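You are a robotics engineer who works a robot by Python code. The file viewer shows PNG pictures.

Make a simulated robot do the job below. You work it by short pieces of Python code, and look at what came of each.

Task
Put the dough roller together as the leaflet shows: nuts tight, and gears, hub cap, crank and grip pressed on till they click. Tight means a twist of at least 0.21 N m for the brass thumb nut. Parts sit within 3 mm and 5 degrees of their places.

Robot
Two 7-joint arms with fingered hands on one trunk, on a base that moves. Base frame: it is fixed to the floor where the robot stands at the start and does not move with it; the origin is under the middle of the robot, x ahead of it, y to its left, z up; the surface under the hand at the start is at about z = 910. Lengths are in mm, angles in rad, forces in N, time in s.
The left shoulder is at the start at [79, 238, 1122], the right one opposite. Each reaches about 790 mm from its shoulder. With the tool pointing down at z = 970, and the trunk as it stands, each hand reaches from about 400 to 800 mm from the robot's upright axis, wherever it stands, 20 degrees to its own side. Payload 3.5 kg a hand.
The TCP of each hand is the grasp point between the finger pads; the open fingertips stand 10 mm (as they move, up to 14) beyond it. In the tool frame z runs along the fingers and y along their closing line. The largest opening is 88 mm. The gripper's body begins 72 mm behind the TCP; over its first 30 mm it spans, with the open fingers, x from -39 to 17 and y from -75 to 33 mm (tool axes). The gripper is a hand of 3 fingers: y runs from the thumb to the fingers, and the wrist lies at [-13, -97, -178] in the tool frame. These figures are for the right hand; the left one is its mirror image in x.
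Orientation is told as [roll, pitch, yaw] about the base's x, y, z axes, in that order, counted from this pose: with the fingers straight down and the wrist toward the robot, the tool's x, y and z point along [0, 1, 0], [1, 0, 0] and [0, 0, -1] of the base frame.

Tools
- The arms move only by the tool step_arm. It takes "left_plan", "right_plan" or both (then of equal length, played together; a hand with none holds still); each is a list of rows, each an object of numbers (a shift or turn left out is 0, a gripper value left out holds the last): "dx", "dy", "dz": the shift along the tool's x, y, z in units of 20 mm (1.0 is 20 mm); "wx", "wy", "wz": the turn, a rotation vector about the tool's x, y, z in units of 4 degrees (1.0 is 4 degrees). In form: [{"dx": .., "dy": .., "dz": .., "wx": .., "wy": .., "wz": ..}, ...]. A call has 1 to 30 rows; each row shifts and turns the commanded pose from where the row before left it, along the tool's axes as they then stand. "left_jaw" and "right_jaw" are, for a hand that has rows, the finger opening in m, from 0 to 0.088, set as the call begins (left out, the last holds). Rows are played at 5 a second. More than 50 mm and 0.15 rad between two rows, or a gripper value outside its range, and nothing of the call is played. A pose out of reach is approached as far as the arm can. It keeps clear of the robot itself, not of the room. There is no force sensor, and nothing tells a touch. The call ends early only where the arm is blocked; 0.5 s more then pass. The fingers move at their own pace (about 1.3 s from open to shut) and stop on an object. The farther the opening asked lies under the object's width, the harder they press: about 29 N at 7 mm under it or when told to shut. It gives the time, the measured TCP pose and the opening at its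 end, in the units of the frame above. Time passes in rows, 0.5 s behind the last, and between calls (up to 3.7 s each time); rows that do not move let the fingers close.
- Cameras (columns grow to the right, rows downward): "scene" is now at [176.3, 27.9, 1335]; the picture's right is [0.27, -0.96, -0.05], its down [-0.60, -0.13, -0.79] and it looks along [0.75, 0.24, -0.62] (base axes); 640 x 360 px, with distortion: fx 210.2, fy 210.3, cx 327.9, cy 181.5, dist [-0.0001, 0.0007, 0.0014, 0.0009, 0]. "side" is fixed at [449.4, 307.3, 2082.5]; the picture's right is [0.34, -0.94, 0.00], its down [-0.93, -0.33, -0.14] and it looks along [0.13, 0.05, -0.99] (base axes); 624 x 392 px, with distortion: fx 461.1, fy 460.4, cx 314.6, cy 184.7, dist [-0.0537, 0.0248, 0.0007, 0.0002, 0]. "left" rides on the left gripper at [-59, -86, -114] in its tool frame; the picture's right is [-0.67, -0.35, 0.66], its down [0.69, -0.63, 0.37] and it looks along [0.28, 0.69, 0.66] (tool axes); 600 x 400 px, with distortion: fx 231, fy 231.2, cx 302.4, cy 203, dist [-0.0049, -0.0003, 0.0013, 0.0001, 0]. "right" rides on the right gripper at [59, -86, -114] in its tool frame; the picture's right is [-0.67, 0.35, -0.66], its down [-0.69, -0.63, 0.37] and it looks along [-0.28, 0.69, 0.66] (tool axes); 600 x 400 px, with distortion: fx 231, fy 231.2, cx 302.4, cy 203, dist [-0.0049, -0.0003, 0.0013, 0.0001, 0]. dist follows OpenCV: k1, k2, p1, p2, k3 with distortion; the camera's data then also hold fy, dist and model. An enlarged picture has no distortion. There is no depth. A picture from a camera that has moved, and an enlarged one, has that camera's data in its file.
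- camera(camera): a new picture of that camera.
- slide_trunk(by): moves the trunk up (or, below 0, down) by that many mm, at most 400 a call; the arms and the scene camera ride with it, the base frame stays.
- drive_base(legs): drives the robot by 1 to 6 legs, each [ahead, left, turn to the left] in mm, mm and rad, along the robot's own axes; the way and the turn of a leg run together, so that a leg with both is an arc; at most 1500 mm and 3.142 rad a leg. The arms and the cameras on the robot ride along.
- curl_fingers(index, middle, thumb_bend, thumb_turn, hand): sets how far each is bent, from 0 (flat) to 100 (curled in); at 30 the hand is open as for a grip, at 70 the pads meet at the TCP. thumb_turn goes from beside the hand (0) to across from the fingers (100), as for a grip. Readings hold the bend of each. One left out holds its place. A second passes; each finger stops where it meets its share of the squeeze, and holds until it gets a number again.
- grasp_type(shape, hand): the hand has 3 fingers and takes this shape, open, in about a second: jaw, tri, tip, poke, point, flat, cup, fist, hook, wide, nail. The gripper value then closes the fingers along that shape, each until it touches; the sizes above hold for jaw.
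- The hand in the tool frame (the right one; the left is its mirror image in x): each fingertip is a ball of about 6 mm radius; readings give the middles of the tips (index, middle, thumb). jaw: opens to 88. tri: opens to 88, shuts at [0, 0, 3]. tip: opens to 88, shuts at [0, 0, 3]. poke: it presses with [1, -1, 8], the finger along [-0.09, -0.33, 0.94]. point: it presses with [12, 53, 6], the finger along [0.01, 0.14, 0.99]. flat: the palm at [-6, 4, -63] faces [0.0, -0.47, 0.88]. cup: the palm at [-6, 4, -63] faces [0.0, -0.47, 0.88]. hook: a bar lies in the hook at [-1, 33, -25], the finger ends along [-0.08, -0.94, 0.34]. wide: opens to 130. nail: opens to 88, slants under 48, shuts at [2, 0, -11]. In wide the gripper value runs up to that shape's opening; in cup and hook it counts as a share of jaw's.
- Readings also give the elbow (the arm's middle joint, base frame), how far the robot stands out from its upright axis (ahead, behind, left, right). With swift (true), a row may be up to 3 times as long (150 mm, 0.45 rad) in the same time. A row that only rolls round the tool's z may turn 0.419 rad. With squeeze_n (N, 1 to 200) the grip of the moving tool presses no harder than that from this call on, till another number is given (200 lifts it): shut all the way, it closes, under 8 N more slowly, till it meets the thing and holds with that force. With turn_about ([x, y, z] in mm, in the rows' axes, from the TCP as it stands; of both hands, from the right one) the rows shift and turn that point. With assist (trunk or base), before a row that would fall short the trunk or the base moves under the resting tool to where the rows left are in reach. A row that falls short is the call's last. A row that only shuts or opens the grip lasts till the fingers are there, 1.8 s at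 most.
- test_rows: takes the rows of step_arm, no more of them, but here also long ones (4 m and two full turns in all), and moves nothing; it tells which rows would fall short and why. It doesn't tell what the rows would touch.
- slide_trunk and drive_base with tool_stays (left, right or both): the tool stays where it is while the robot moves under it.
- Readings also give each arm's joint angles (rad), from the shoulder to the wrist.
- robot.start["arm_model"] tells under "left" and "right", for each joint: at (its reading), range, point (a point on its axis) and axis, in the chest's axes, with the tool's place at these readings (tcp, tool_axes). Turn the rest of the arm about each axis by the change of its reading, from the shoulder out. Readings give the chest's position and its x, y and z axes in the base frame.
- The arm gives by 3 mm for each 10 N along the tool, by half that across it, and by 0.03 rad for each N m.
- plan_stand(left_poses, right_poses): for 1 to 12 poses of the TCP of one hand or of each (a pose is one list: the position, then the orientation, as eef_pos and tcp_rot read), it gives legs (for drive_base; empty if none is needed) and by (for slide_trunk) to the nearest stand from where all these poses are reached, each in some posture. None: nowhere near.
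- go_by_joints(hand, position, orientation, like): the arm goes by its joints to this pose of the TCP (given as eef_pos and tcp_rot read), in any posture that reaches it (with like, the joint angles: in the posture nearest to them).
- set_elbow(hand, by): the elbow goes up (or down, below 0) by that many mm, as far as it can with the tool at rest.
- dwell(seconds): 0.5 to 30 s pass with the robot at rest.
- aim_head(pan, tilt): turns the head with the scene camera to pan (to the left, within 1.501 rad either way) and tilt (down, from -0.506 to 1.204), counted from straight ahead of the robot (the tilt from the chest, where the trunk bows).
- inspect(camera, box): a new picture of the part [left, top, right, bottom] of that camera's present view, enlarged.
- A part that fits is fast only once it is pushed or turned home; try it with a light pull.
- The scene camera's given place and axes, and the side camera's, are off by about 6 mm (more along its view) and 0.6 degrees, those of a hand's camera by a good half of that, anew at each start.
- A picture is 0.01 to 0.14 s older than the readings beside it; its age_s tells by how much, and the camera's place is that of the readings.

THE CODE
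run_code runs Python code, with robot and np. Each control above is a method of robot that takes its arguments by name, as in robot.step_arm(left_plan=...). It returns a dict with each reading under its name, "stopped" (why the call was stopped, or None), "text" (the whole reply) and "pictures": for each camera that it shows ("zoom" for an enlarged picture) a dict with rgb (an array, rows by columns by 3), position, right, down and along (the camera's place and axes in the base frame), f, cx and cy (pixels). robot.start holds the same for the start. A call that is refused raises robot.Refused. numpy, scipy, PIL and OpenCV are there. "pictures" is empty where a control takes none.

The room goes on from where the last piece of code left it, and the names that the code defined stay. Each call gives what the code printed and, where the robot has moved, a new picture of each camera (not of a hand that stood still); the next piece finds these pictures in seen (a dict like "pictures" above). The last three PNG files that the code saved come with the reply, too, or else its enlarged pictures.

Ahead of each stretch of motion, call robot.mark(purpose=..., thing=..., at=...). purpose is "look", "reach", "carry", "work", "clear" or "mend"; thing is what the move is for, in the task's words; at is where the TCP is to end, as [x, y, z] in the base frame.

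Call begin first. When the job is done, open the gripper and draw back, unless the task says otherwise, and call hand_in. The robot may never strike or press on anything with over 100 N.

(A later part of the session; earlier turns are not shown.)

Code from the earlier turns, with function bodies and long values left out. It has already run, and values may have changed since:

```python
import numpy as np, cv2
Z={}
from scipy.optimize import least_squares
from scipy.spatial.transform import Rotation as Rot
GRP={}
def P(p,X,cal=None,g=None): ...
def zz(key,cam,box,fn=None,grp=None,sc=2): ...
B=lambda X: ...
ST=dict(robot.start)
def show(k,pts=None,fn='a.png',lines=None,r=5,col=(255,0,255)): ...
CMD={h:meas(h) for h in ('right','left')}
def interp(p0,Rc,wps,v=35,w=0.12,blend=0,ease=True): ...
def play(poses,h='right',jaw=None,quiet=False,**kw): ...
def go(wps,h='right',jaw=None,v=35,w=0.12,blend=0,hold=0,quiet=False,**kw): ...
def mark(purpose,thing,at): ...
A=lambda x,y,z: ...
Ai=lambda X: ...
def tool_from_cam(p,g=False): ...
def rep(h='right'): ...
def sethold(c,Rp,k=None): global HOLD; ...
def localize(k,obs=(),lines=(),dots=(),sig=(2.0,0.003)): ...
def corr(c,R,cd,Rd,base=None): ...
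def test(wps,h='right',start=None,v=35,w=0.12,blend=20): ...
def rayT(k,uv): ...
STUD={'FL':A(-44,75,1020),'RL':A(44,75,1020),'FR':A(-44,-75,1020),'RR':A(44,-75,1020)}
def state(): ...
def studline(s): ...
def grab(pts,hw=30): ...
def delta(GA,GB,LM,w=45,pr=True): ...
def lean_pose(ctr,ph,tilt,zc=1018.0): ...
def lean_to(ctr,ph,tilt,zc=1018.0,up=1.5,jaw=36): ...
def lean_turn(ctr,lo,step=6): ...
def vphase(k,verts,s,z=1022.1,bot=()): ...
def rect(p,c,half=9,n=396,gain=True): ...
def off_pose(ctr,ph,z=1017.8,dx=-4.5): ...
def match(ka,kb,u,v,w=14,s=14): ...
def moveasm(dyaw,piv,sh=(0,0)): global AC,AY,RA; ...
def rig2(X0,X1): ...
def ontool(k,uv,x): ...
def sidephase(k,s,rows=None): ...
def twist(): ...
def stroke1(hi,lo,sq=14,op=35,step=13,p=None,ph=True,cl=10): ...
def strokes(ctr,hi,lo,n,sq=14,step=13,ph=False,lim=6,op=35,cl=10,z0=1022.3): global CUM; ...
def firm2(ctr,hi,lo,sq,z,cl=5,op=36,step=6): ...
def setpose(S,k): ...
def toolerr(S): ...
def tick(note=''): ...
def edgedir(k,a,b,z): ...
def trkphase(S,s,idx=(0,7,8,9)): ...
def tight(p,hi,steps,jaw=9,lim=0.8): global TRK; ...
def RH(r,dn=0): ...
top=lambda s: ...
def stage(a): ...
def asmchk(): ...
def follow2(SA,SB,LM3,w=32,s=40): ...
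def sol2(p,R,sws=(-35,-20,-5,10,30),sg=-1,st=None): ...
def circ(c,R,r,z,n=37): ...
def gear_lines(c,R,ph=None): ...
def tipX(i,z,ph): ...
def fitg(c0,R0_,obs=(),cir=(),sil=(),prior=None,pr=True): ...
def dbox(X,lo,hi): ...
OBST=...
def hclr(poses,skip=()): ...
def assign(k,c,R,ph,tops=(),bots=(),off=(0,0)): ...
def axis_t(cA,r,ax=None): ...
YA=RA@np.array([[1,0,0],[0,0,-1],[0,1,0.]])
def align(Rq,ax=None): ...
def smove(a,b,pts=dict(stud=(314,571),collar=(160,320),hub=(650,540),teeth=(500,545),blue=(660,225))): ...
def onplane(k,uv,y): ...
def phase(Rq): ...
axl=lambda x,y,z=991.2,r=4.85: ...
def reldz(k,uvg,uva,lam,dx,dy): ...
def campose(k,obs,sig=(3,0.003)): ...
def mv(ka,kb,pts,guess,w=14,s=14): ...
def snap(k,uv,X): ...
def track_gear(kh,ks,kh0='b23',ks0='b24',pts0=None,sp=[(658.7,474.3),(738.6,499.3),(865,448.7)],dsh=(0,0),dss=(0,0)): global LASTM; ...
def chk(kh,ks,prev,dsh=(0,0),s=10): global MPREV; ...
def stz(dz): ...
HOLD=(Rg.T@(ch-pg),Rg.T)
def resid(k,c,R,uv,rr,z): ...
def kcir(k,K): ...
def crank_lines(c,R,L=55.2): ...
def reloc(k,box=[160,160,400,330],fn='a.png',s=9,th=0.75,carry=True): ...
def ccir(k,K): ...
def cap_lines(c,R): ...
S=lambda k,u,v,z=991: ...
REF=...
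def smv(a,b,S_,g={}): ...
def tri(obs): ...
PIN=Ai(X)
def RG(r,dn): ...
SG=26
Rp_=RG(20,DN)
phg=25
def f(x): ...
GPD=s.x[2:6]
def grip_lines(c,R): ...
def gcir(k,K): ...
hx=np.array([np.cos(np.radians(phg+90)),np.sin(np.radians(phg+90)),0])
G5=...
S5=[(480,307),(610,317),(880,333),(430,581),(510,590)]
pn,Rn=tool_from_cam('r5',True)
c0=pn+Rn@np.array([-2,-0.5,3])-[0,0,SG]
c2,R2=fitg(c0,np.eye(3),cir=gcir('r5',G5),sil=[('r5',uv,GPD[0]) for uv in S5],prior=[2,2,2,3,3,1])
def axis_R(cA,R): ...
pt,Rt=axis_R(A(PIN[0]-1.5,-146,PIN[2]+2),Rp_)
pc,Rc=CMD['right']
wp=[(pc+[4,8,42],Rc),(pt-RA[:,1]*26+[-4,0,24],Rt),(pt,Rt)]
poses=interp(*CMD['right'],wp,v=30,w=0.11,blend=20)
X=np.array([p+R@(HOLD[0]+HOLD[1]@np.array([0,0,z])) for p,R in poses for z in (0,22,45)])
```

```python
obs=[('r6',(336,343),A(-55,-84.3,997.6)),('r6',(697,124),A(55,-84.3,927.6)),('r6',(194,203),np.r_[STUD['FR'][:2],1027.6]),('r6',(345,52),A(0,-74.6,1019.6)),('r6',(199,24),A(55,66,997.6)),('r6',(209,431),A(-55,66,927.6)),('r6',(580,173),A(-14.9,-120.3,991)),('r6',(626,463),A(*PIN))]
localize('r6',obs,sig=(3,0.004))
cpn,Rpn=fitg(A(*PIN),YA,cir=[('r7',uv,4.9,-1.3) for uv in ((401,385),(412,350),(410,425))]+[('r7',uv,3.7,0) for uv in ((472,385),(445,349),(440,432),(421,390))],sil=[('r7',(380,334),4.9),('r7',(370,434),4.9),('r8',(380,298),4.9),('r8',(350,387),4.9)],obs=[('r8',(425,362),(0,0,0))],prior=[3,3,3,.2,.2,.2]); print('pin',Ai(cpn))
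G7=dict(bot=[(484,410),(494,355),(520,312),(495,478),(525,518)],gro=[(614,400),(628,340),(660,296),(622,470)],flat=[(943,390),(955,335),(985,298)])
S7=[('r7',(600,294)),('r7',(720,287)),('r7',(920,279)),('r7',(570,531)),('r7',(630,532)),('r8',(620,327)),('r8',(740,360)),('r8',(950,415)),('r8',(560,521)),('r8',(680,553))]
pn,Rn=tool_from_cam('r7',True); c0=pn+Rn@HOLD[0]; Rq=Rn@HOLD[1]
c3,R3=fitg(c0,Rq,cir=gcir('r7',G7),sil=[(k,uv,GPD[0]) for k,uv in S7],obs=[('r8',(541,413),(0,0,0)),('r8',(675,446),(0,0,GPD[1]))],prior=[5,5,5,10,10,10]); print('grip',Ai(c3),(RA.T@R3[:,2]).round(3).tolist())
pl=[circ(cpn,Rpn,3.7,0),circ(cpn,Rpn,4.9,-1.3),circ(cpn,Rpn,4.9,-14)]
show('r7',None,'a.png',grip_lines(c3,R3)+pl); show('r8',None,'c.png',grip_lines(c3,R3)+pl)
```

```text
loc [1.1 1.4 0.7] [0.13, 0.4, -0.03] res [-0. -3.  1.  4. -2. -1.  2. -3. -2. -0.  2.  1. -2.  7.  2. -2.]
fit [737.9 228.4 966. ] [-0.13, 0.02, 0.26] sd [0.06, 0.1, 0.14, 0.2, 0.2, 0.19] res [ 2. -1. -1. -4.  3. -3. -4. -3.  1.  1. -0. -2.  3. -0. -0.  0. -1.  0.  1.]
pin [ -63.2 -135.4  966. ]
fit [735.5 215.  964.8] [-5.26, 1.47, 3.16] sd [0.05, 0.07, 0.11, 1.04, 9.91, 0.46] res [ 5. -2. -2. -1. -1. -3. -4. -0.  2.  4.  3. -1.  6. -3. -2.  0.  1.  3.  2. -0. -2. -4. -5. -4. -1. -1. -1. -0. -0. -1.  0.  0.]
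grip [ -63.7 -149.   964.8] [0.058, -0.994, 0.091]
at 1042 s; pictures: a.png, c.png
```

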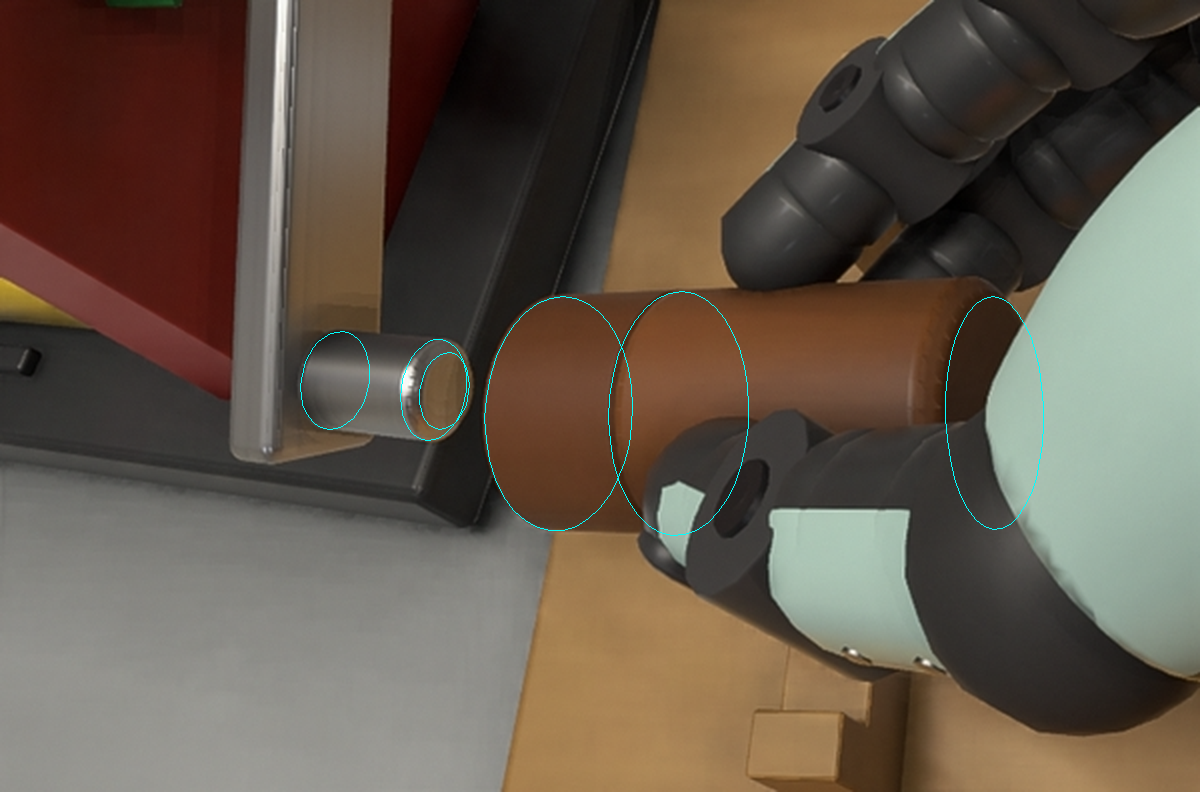

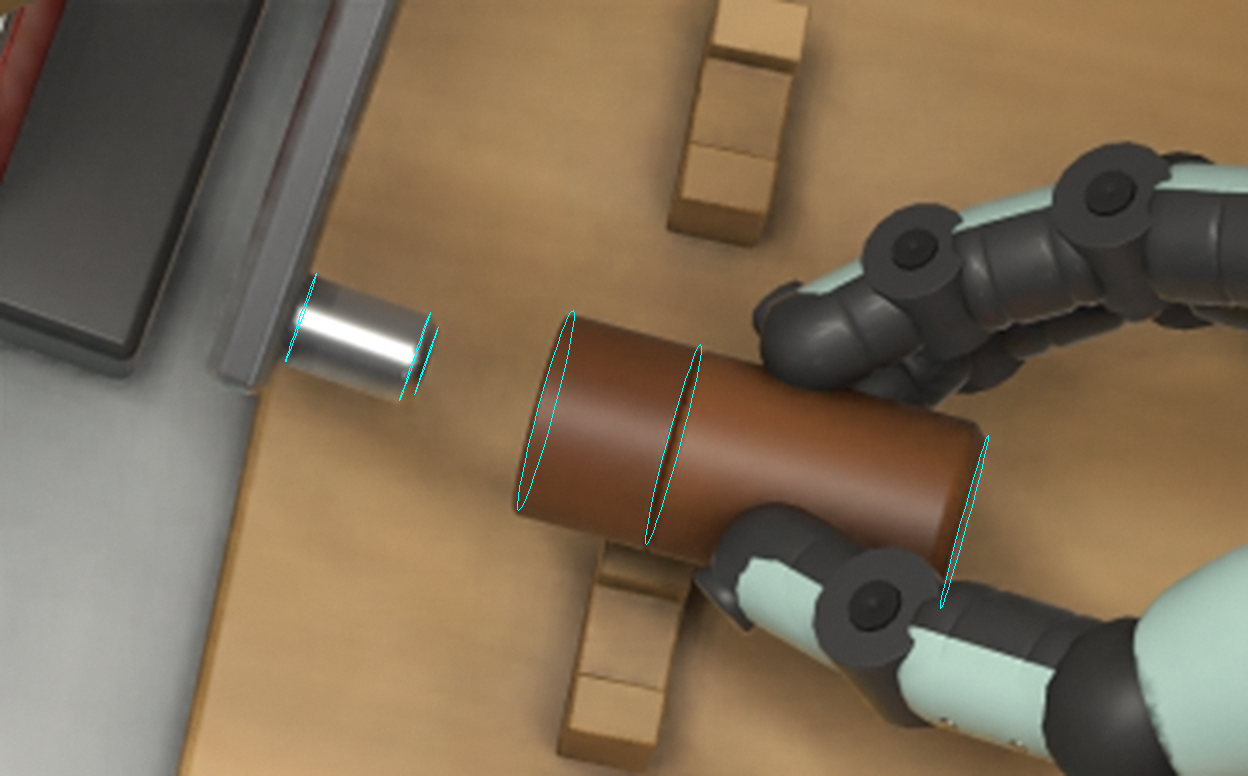

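```python
print(Ai(c3),RA.T@R3[:,2],Ai(cpn))
print(rep())
```

```text
[ -63.7 -149.   964.8] [ 0.1 -1.   0.1] [ -63.2 -135.4  966. ]
t=1042.4 right cmd [732.6 187.4 974. ] err [ 3.2 -2.3 -2.3] [0.06, -0.14, 0.14] eeferr [ 1.5 -1.3 -0.5] w 16.2 elb [ 397.  -99. 1136.] q [0.01, 0.89, -0.09, 1.44, 1.58, -0.62, 1.09] 
None
at 1042 s; pictures: none, as the robot has not moved
```

```python
show('r6',fn='a.png',lines=grip_lines(c3,R3)+[circ(cpn,align(R3),4.85,0)])
show('r7',fn='b.png',lines=grip_lines(c3,R3)+[circ(cpn,align(R3),4.85,0)])
show('r8',fn='c.png',lines=grip_lines(c3,R3)+[circ(cpn,align(R3),4.85,0)])
print(GPD, REF['k'], len(REF['px']))
```

```text
[10.9 13.9  9.4 45.5] c7 16
at 1042 s; pictures: a.png, b.png, c.png
```

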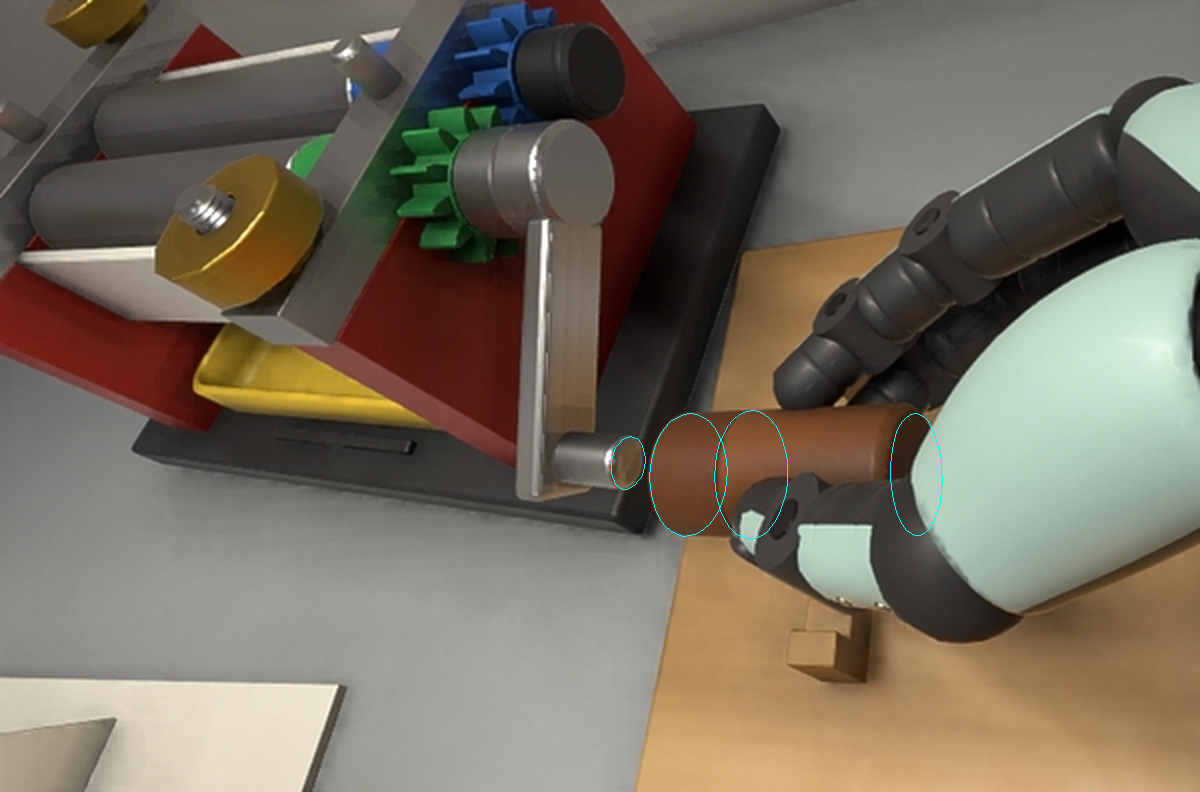

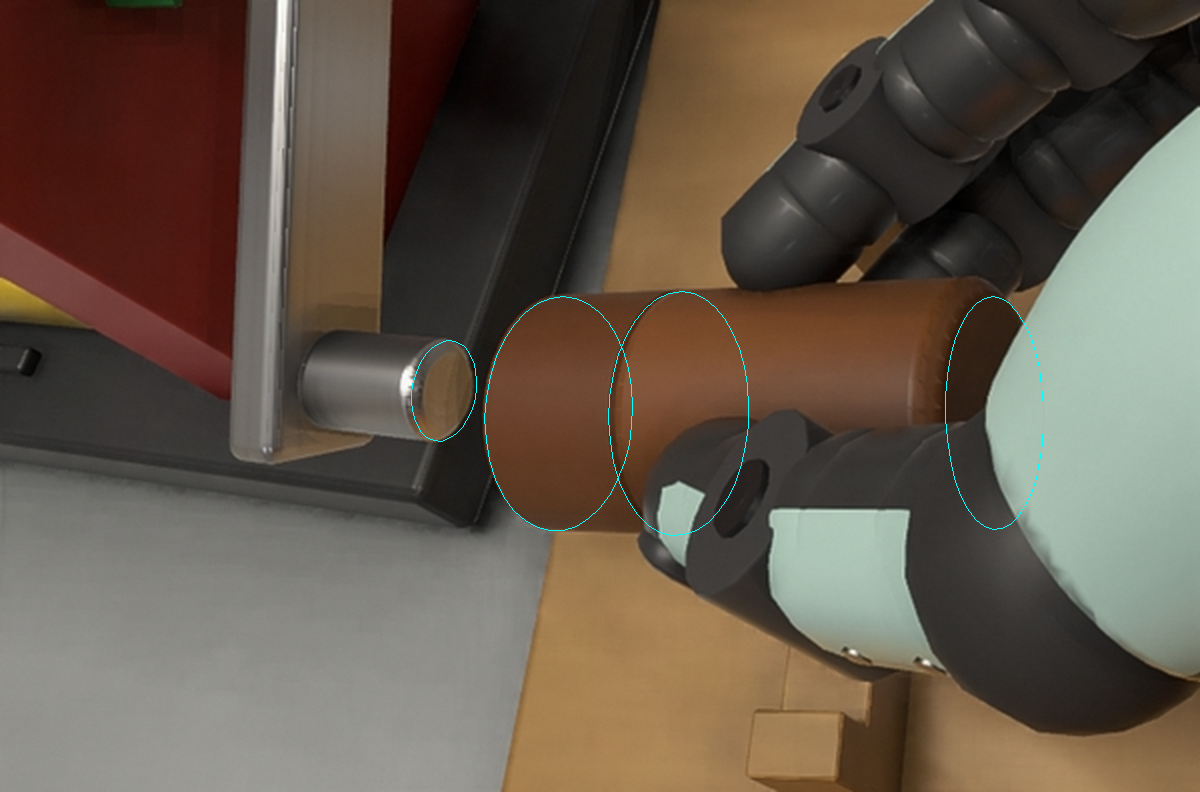

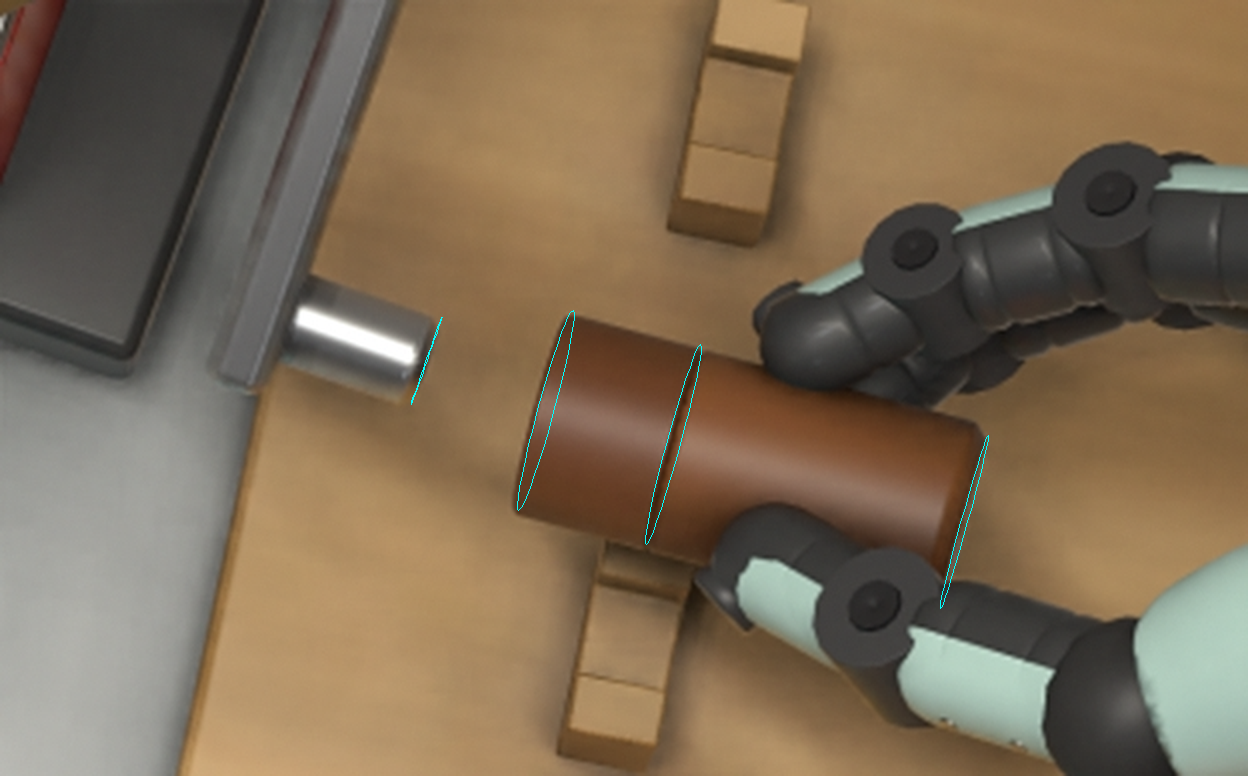

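```python
pn,Rn=tool_from_cam('r7',True)
HK=(Rn.T@(c3-pn),Rn.T@R3)
# reference patches on the fixed parts for re-localising
tg=corr(c3,R3,A(-63.2,-138.2,966),align(R3))
print(tg[0],Ai(tg[0]),test([tg]))
mark('carry','grip',tg[0])
go([tg],v=20,w=0.06,hold=1)
zz('r9','right',[120,130,360,330],'a.png'); zz('r10','right',[190,195,345,300],'b.png'); zz('r11','side',[332,132,377,165],'c.png')
```

```text
1 rows: every row is in reach | hand clr 146
    k 0.0 e0.00 st0.09 c74 [0.0, 0.8, -0.1, 1.5, 1.5, -0.5, 1.1]
    k 0.1 e0.00 st0.09 c74 [0.0, 0.8, -0.1, 1.5, 1.5, -0.5, 1.1]
    k 0.3 e0.00 st0.08 c74 [0.0, 0.8, -0.1, 1.5, 1.5, -0.5, 1.1]
[732.8 197.5 972.6] [ -64.1 -166.7  972.6] None
t=1043.2 right cmd [732.8 197.5 972.6] err [ 3.2 -2.1 -1.4] [-0.39, 0.08, -0.13] eeferr [ 2.1 -1.4 -1.2] w 16.3 elb [ 389.  -90. 1120.] q [0.0, 0.83, -0.07, 1.45, 1.54, -0.53, 1.1]
at 1043 s; pictures: scene, right, side, a.png, b.png, c.png
```

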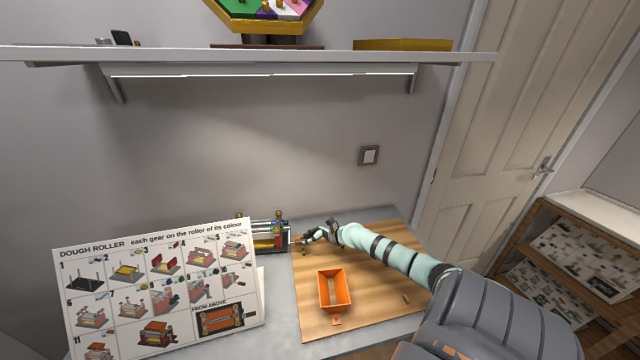

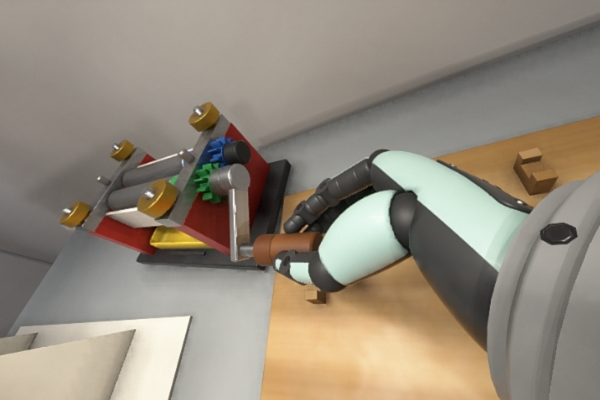

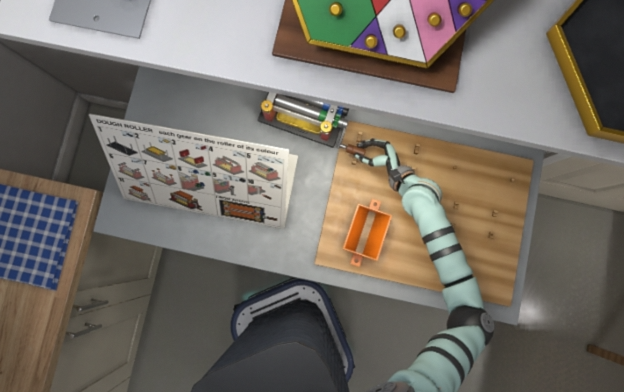

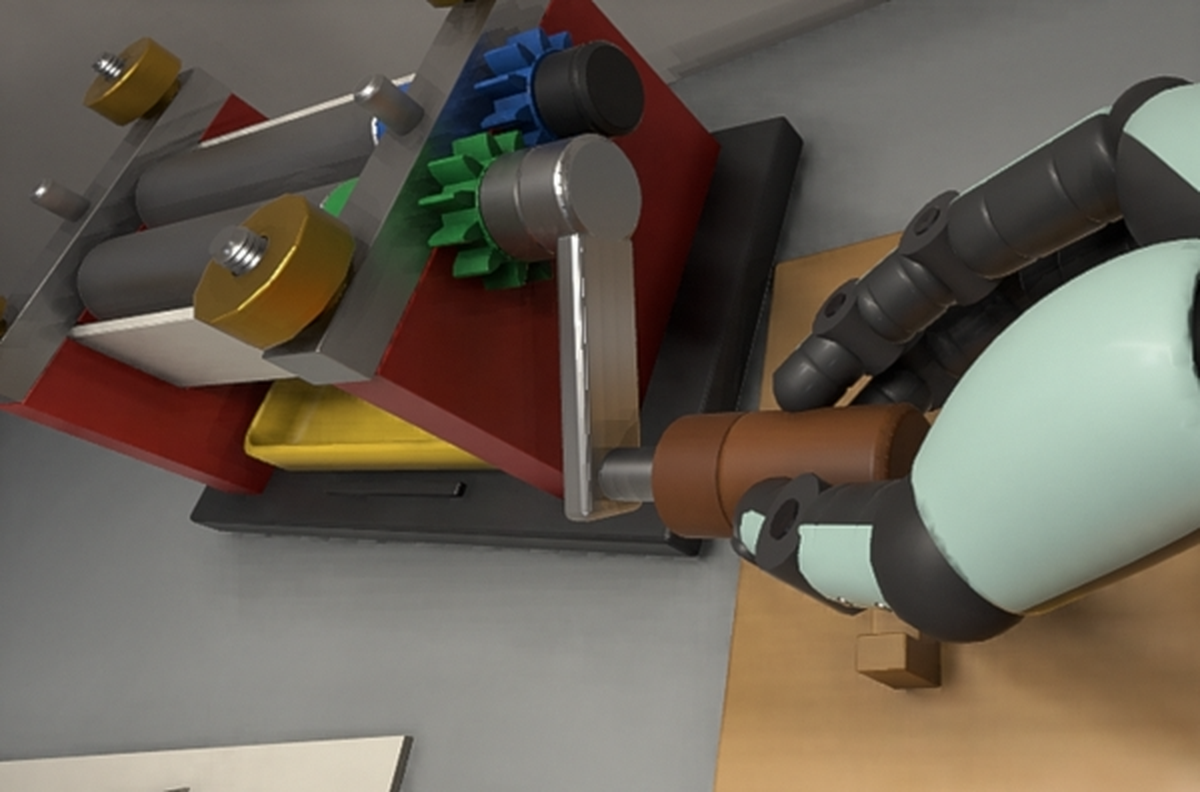

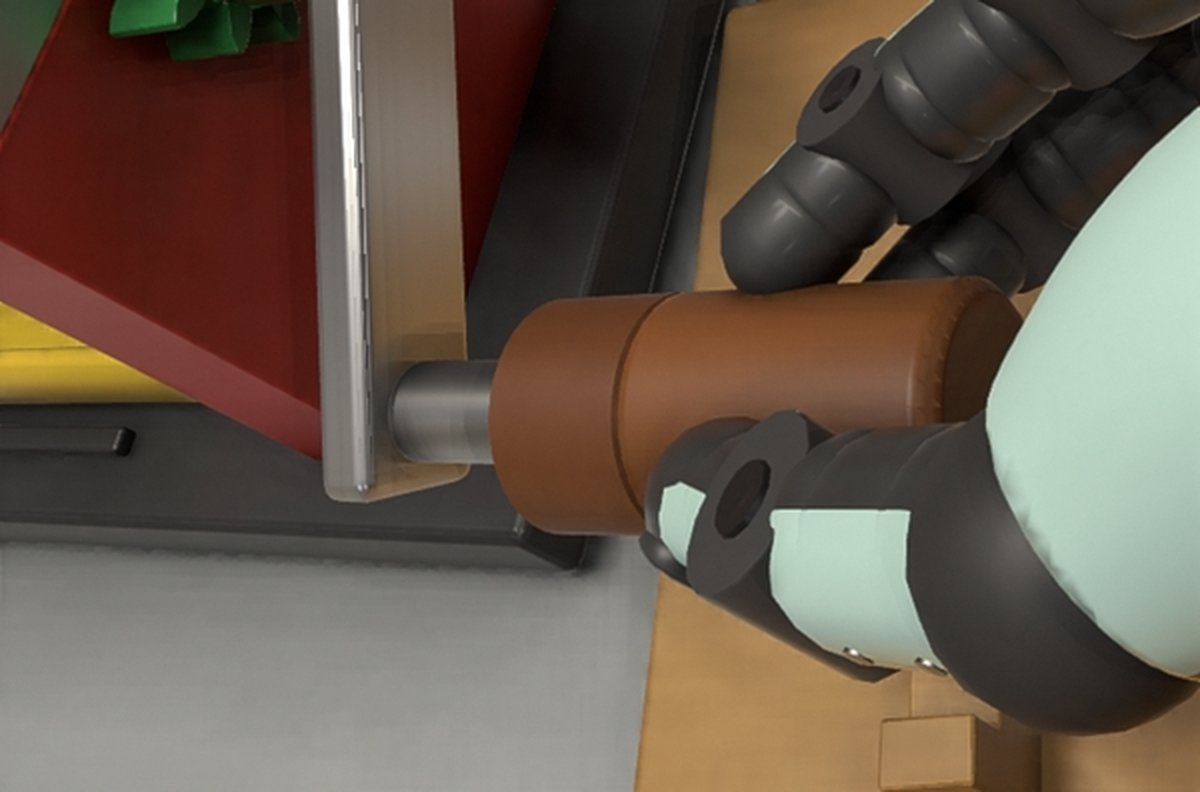

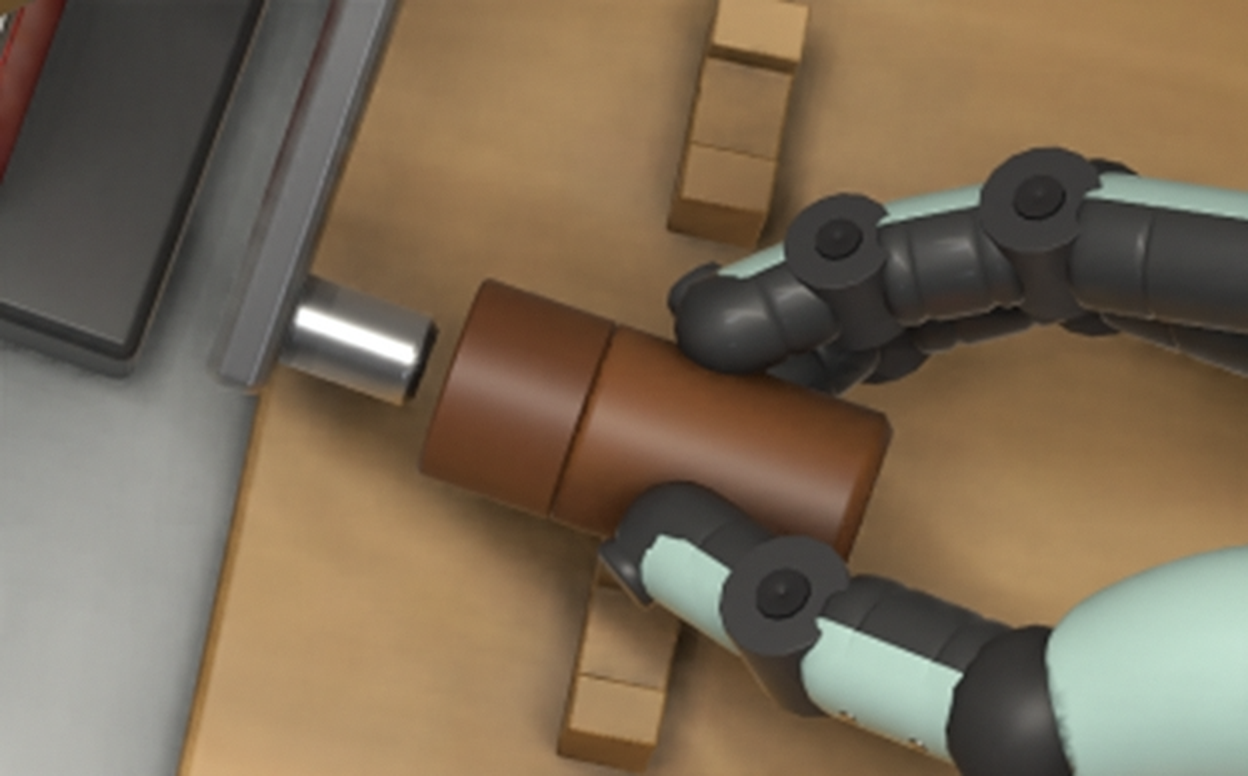

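```python
def edge(k,p,n,L=9):
    "strongest edge along normal n near p (shown px)"
    from scipy.ndimage import map_coordinates,gaussian_filter
    im=Z[k]['rgb'].astype(float); s=Z[k]['sc']; n=np.array(n,float); n/=np.linalg.norm(n); t=np.array([-n[1],n[0]])
    ts=np.arange(-L,L+.01,.25); pr=0
    for a in (-4,-2,0,2,4):
        pts=(np.array(p)+a*t+ts[:,None]*n+0.5)/s-0.5
        pr=pr+np.array([map_coordinates(im[...,c],[pts[:,1],pts[:,0]],order=1) for c in range(3)]).T
    g=np.linalg.norm(gaussian_filter(np.gradient(pr,axis=0),(3,0)),axis=1); j=np.argmax(g[3:-3])+3
    return np.array(p)+ts[j]*n
ns=(-0.33,0.94)
pinS=[('r11',edge('r11',p,ns),4.9) for p in [(325,280),(420,313),(295,366),(390,399)]]+[('r10',edge('r10',p,(0,1)),4.9) for p in [(440,361),(485,360),(440,462),(485,464)]]
grS=[('r11',edge('r11',p,ns),10.9) for p in [(505,284),(600,317),(660,339),(860,406),(440,478),(535,509),(590,528)]]+[('r10',edge('r10',p,(0,1)),10.9) for p in [(580,298),(650,294),(720,291),(900,281),(580,533),(630,534)]]
print([np.round(x[1]).tolist() for x in pinS]); print([np.round(x[1]).tolist() for x in grS])
GRP[Z['r10']['grp']]=np.array(GRP[Z['r7']['grp']])
Ral=align(R3)
cp2,Rp2=fitg(cpn,Ral,sil=pinS,prior=[3,3,3,.5,.5,.01])
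cg2,Rg2=fitg(A(-63.2,-138.2,966),Ral,sil=grS,prior=[3,3,3,3,3,.01])
print(Ai(cp2),(RA.T@Rp2[:,2]).round(3).tolist(),Ai(cg2),(RA.T@Rg2[:,2]).round(3).tolist())
```

```text
[[325.0, 280.0], [420.0, 314.0], [294.0, 368.0], [389.0, 402.0], [440.0, 360.0], [485.0, 359.0], [440.0, 463.0], [485.0, 464.0]]
[[505.0, 284.0], [600.0, 316.0], [661.0, 337.0], [860.0, 405.0], [439.0, 480.0], [533.0, 515.0], [590.0, 529.0], [580.0, 297.0], [650.0, 294.0], [720.0, 290.0], [900.0, 279.0], [580.0, 535.0], [630.0, 535.0]]
fit [736.  229.  972.9] [0.0, -0.0, 0.0] sd [0.42, 2.97, 0.46, 0.48, 0.5, 0.01] res [-1. -2. -0.  0. -1. -1. -2. -2. -1.  0.  2.  0. -0.  0.]
fit [736.5 226.9 969.5] [-1.0, 0.11, -0.0] sd [0.41, 2.97, 0.33, 0.62, 2.96, 0.01] res [-2. -1. -1. -0.  1.  3. -2. -1. -1. -0.  0. -3. -4. -0.  0.  1. -0.  0. -0.]
[ -65.1 -135.1  972.9] [0.0, -1.0, -0.0] [ -64.3 -137.1  969.5] [-0.0, -1.0, 0.018]
at 1043 s; pictures: none, as the robot has not moved
```

```python
def fitax(c0,sil,prior_t=2.0):
    "axis through A(x,y0,z) with slopes; per-camera free radius"
    SR=[(rayT(k,uv),rr,k) for k,uv,rr in sil]; ks=sorted({k for k,_,_ in sil}); a0=Ai(c0)
    def f(x):
        c=A(x[0],a0[1],x[1]); ax=RA@np.array([np.radians(x[2]),-1,np.radians(x[3])]); ax/=np.linalg.norm(ax); r=[]
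        for (o,d),rr,k in SR:
            n=np.cross(d,ax); r.append((abs((c-o)@n)/np.linalg.norm(n)-rr-x[4+ks.index(k)])*Z[k]['f']*Z[k]['sc']/np.linalg.norm(c-o))
        return np.r_[r,x[2:4]/prior_t]
    s=least_squares(f,np.r_[a0[0],a0[2],0,0,[0]*len(ks)]); sd_=np.sqrt(np.diag(np.linalg.pinv(s.jac.T@s.jac)))
    print('x,z',s.x[:2].round(2).tolist(),'slopes',s.x[2:4].round(2).tolist(),'dr',s.x[4:].round(2).tolist(),'sd',sd_[:4].round(2).tolist(),'res',s.fun.round(0)); return s.x
xp=fitax(A(-63.2,-135.4,966),pinS,0.5); xg=fitax(A(-63.2,-138.2,966),grS,4)
for k in ('r10','r11'):
    o,d=rayT(k,P(Z[k],B(cpn))); print(k,(RA.T@d).round(2).tolist())
```

```text
x,z [-65.42, 973.79] slopes [-0.17, -0.05] dr [-0.17, -0.06] sd [0.18, 0.54, 0.36, 0.49] res [ 0. -0. -0.  0.  0. -0.  0. -0. -0. -0.]
x,z [-65.0, 971.56] slopes [0.53, 0.3] dr [-0.39, -0.08] sd [0.18, 0.55, 0.43, 1.23] res [ 0.  0. -0. -0. -0.  3. -2.  0. -0. -0.  0.  0. -0.  0.  0.]
r10 [0.27, 0.63, -0.73]
r11 [0.22, 0.01, -0.97]
at 1043 s; pictures: none, as the robot has not moved
```

```python
pS=robot.camera(camera='scene')['pictures']['scene']
uv=P(dict(pS,sc=1,cam='scene',grp='tmp'),B(cpn)) if False else (297,242)
zz('r12','scene',[280,228,324,253],'a.png')
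print(Z['r12']['f'],Z['r12']['rgb'].shape)
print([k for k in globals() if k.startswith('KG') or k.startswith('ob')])
```

```text
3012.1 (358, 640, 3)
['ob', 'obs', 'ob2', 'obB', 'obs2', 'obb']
at 1043 s; pictures: a.png
```

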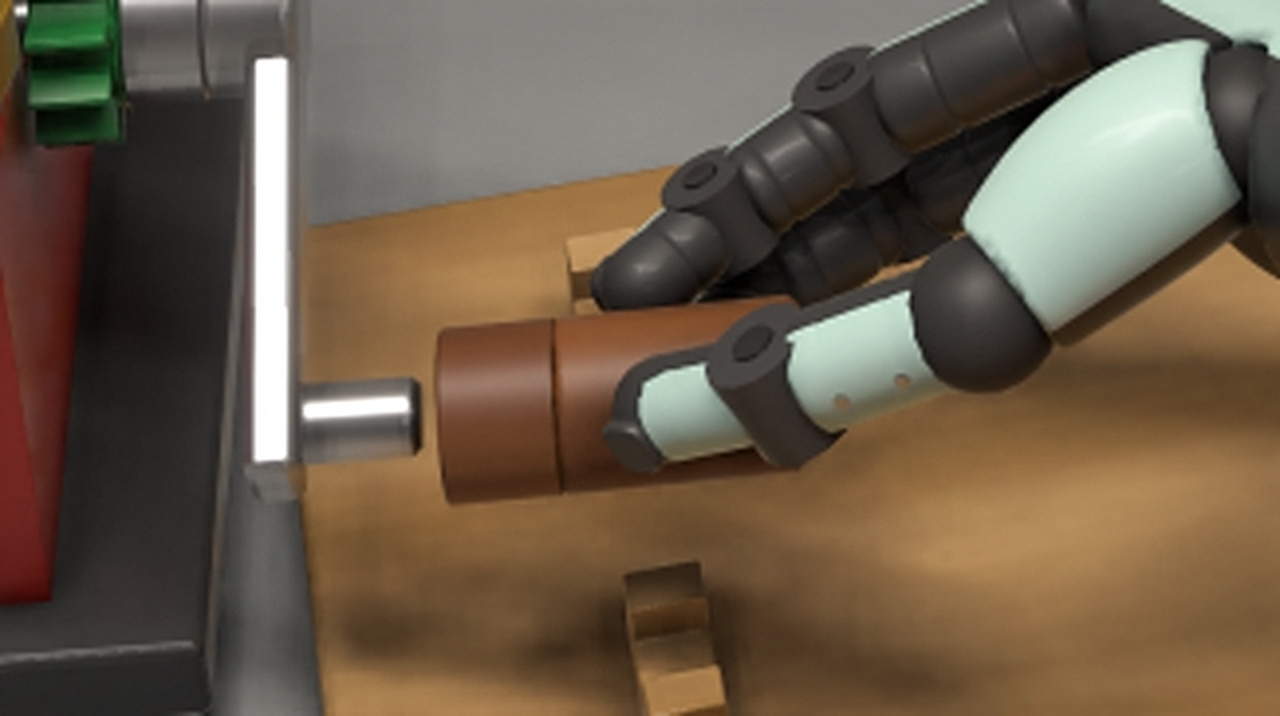

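```python
n2=(0.07,1)
pinS2=[('r12',edge('r12',p,n2,6),4.9) for p in [(320,382),(400,377),(320,462),(400,457)]]
grS2=[('r12',edge('r12',p,n2,6),10.9) for p in [(460,327),(540,319),(575,317),(770,297),(465,502),(545,494),(580,491),(740,475)]]
xp=fitax(A(-63.2,-135.4,966),[s for s in pinS if s[0]=='r11']+pinS2,0.7); xg=fitax(A(-63.2,-138.2,966),[s for s in grS if s[0]=='r11']+grS2,4)
print(xg[:4]-xp[:4])
```

```text
x,z [-63.33, 964.55] slopes [-0.27, -0.17] dr [-0.02, 0.05] sd [0.1, 0.17, 0.44, 0.62] res [ 0. -0.  0. -0.  0. -0.  0. -0. -0. -0.]
x,z [-63.29, 964.06] slopes [0.16, 1.84] dr [-0.01, -0.04] sd [0.1, 0.18, 0.28, 0.48] res [ 0.  0. -0. -0. -0.  3. -3.  0.  0. -1.  0. -0.  0. -0. -0.  0.  0.]
[ 0.  -0.5  0.4  2. ]
at 1043 s; pictures: none, as the robot has not moved
```

```python
cg=A(-63.29,-138.2,964.06); ax=RA@np.array([np.radians(.16+.1),-1,np.radians(1.84)]); ax/=np.linalg.norm(ax)
Rg=align(Ral,ax)
w1=corr(cg,Rg,A(-63.3,-136.8,964.55),align(Rg))
ya=RA[:,1]
w2=(w1[0]+ya*11.8,w1[1])
mark('carry','grip',w2[0])
go([w1,w2],v=13,w=0.05,hold=1)
zz('s1','scene',[280,228,324,253],'a.png'); zz('s2','right',[190,195,345,300],'b.png'); zz('s3','side',[325,120,377,165],'c.png')
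```

```text
t=1044.0 right cmd [734.4 210.4 972.1] err [ 3.1 -1.9 -1. ] [-0.3, 0.1, 0.21] eeferr [ 0.7 -2.7 -1. ] w 16.3 elb [ 390.  -82. 1117.] q [0.02, 0.8, -0.08, 1.43, 1.56, -0.52, 1.07]
at 1044 s; pictures: scene, right, side, a.png, b.png, c.png
```

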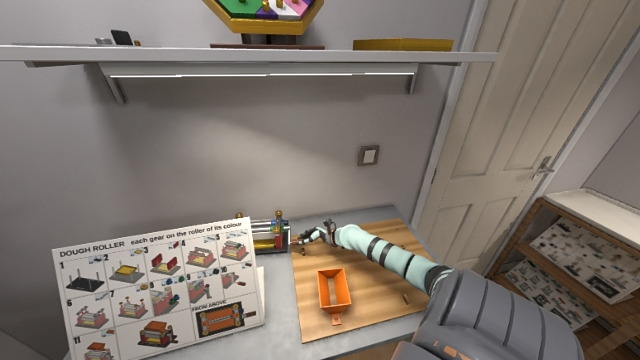

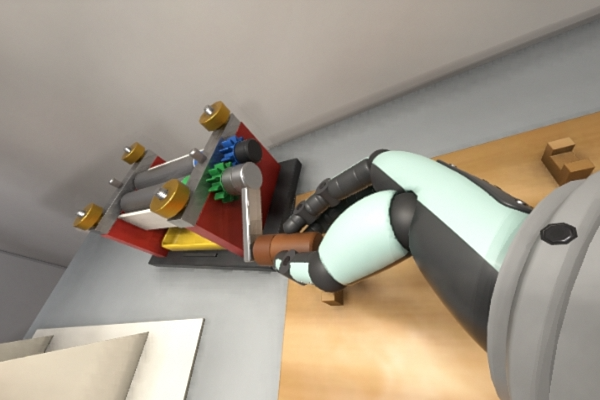

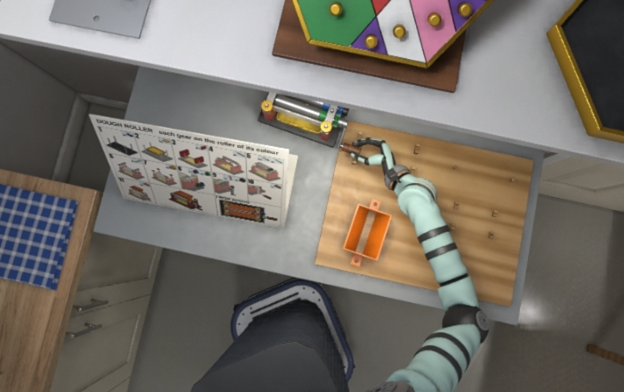

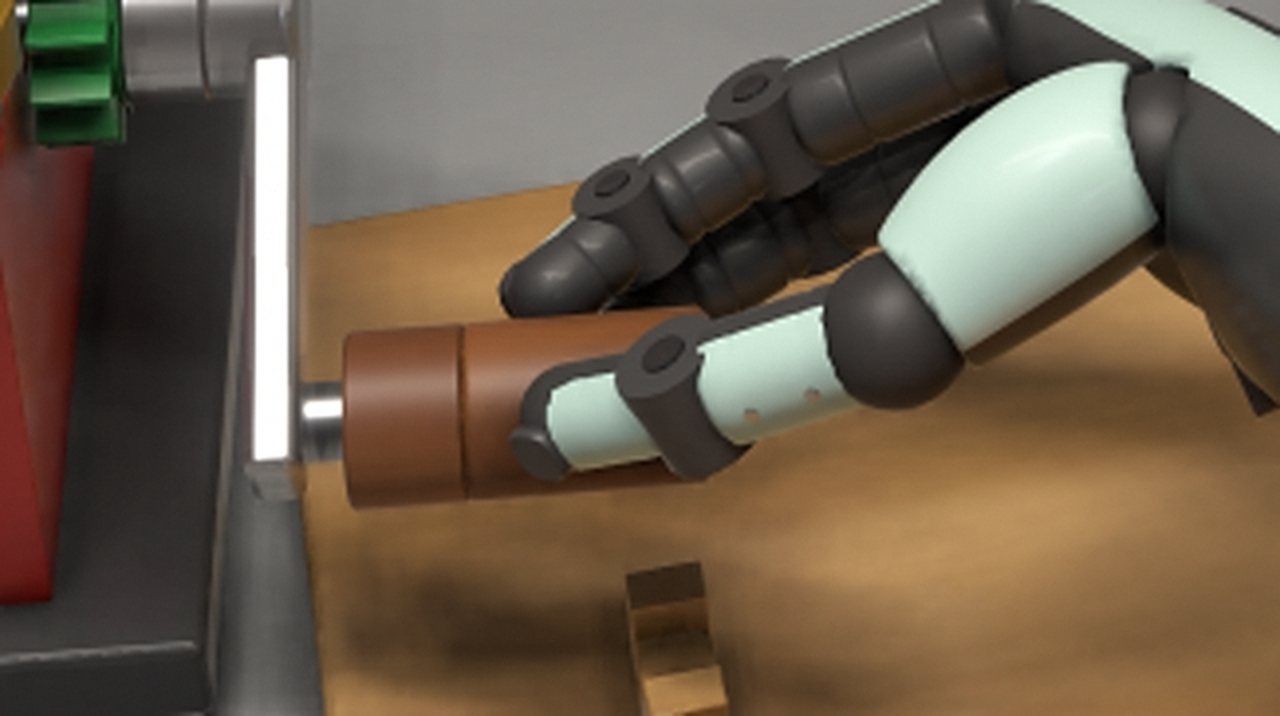

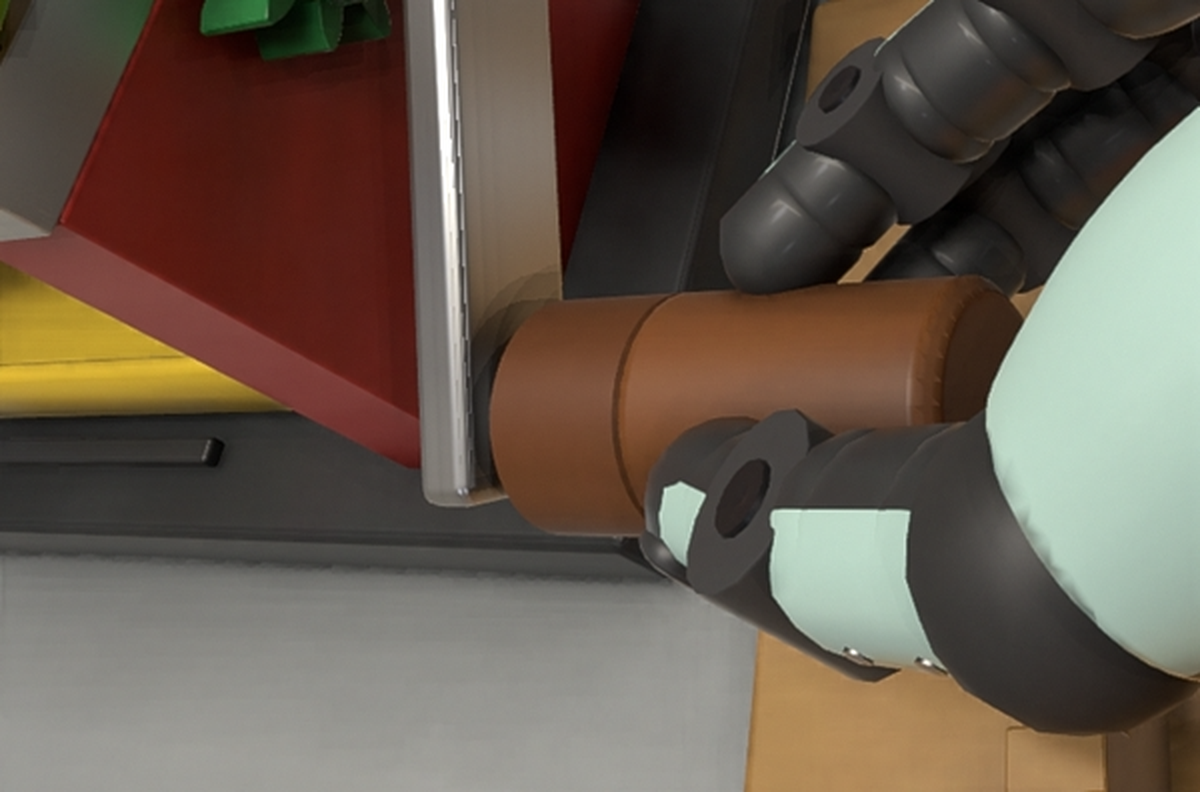

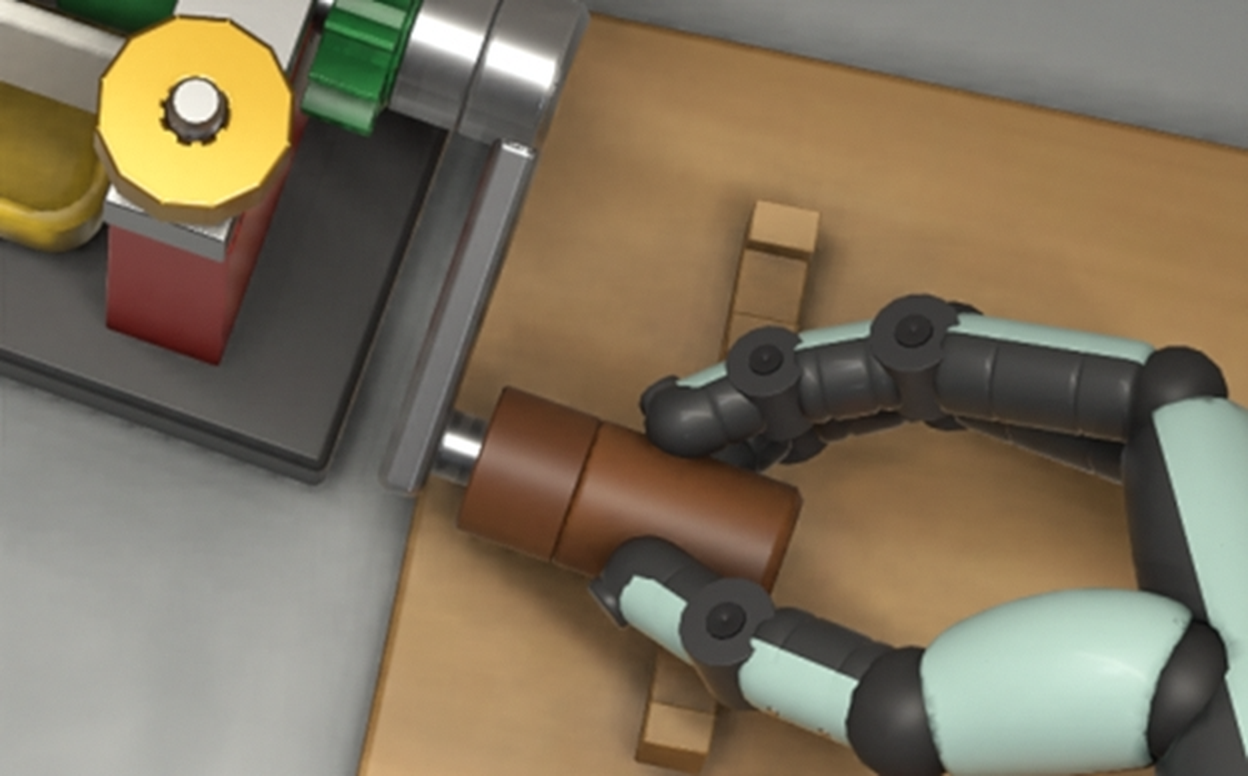

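```python
G0=CMD['right']
w=(G0[0]+ya*12.5,G0[1])
mark('work','grip',w[0])
go([w],v=12,hold=1,jaw=4,squeeze_n=16)
zz('s4','scene',[272,228,316,253],'a.png'); zz('s5','right',[190,195,345,300],'b.png'); zz('s6','side',[325,120,377,165],'c.png')
```

```text
t=1044.8 right cmd [736.1 222.7 972.1] err [ 2.9 -6.4 -1.8] [-0.21, -0.05, 0.06] eeferr [ 0.4 -5.4 -1.7] w 14.5 elb [ 395.  -79. 1114.] q [0.04, 0.79, -0.09, 1.43, 1.51, -0.51, 1.12]
at 1045 s; pictures: scene, right, side, a.png, b.png, c.png
```

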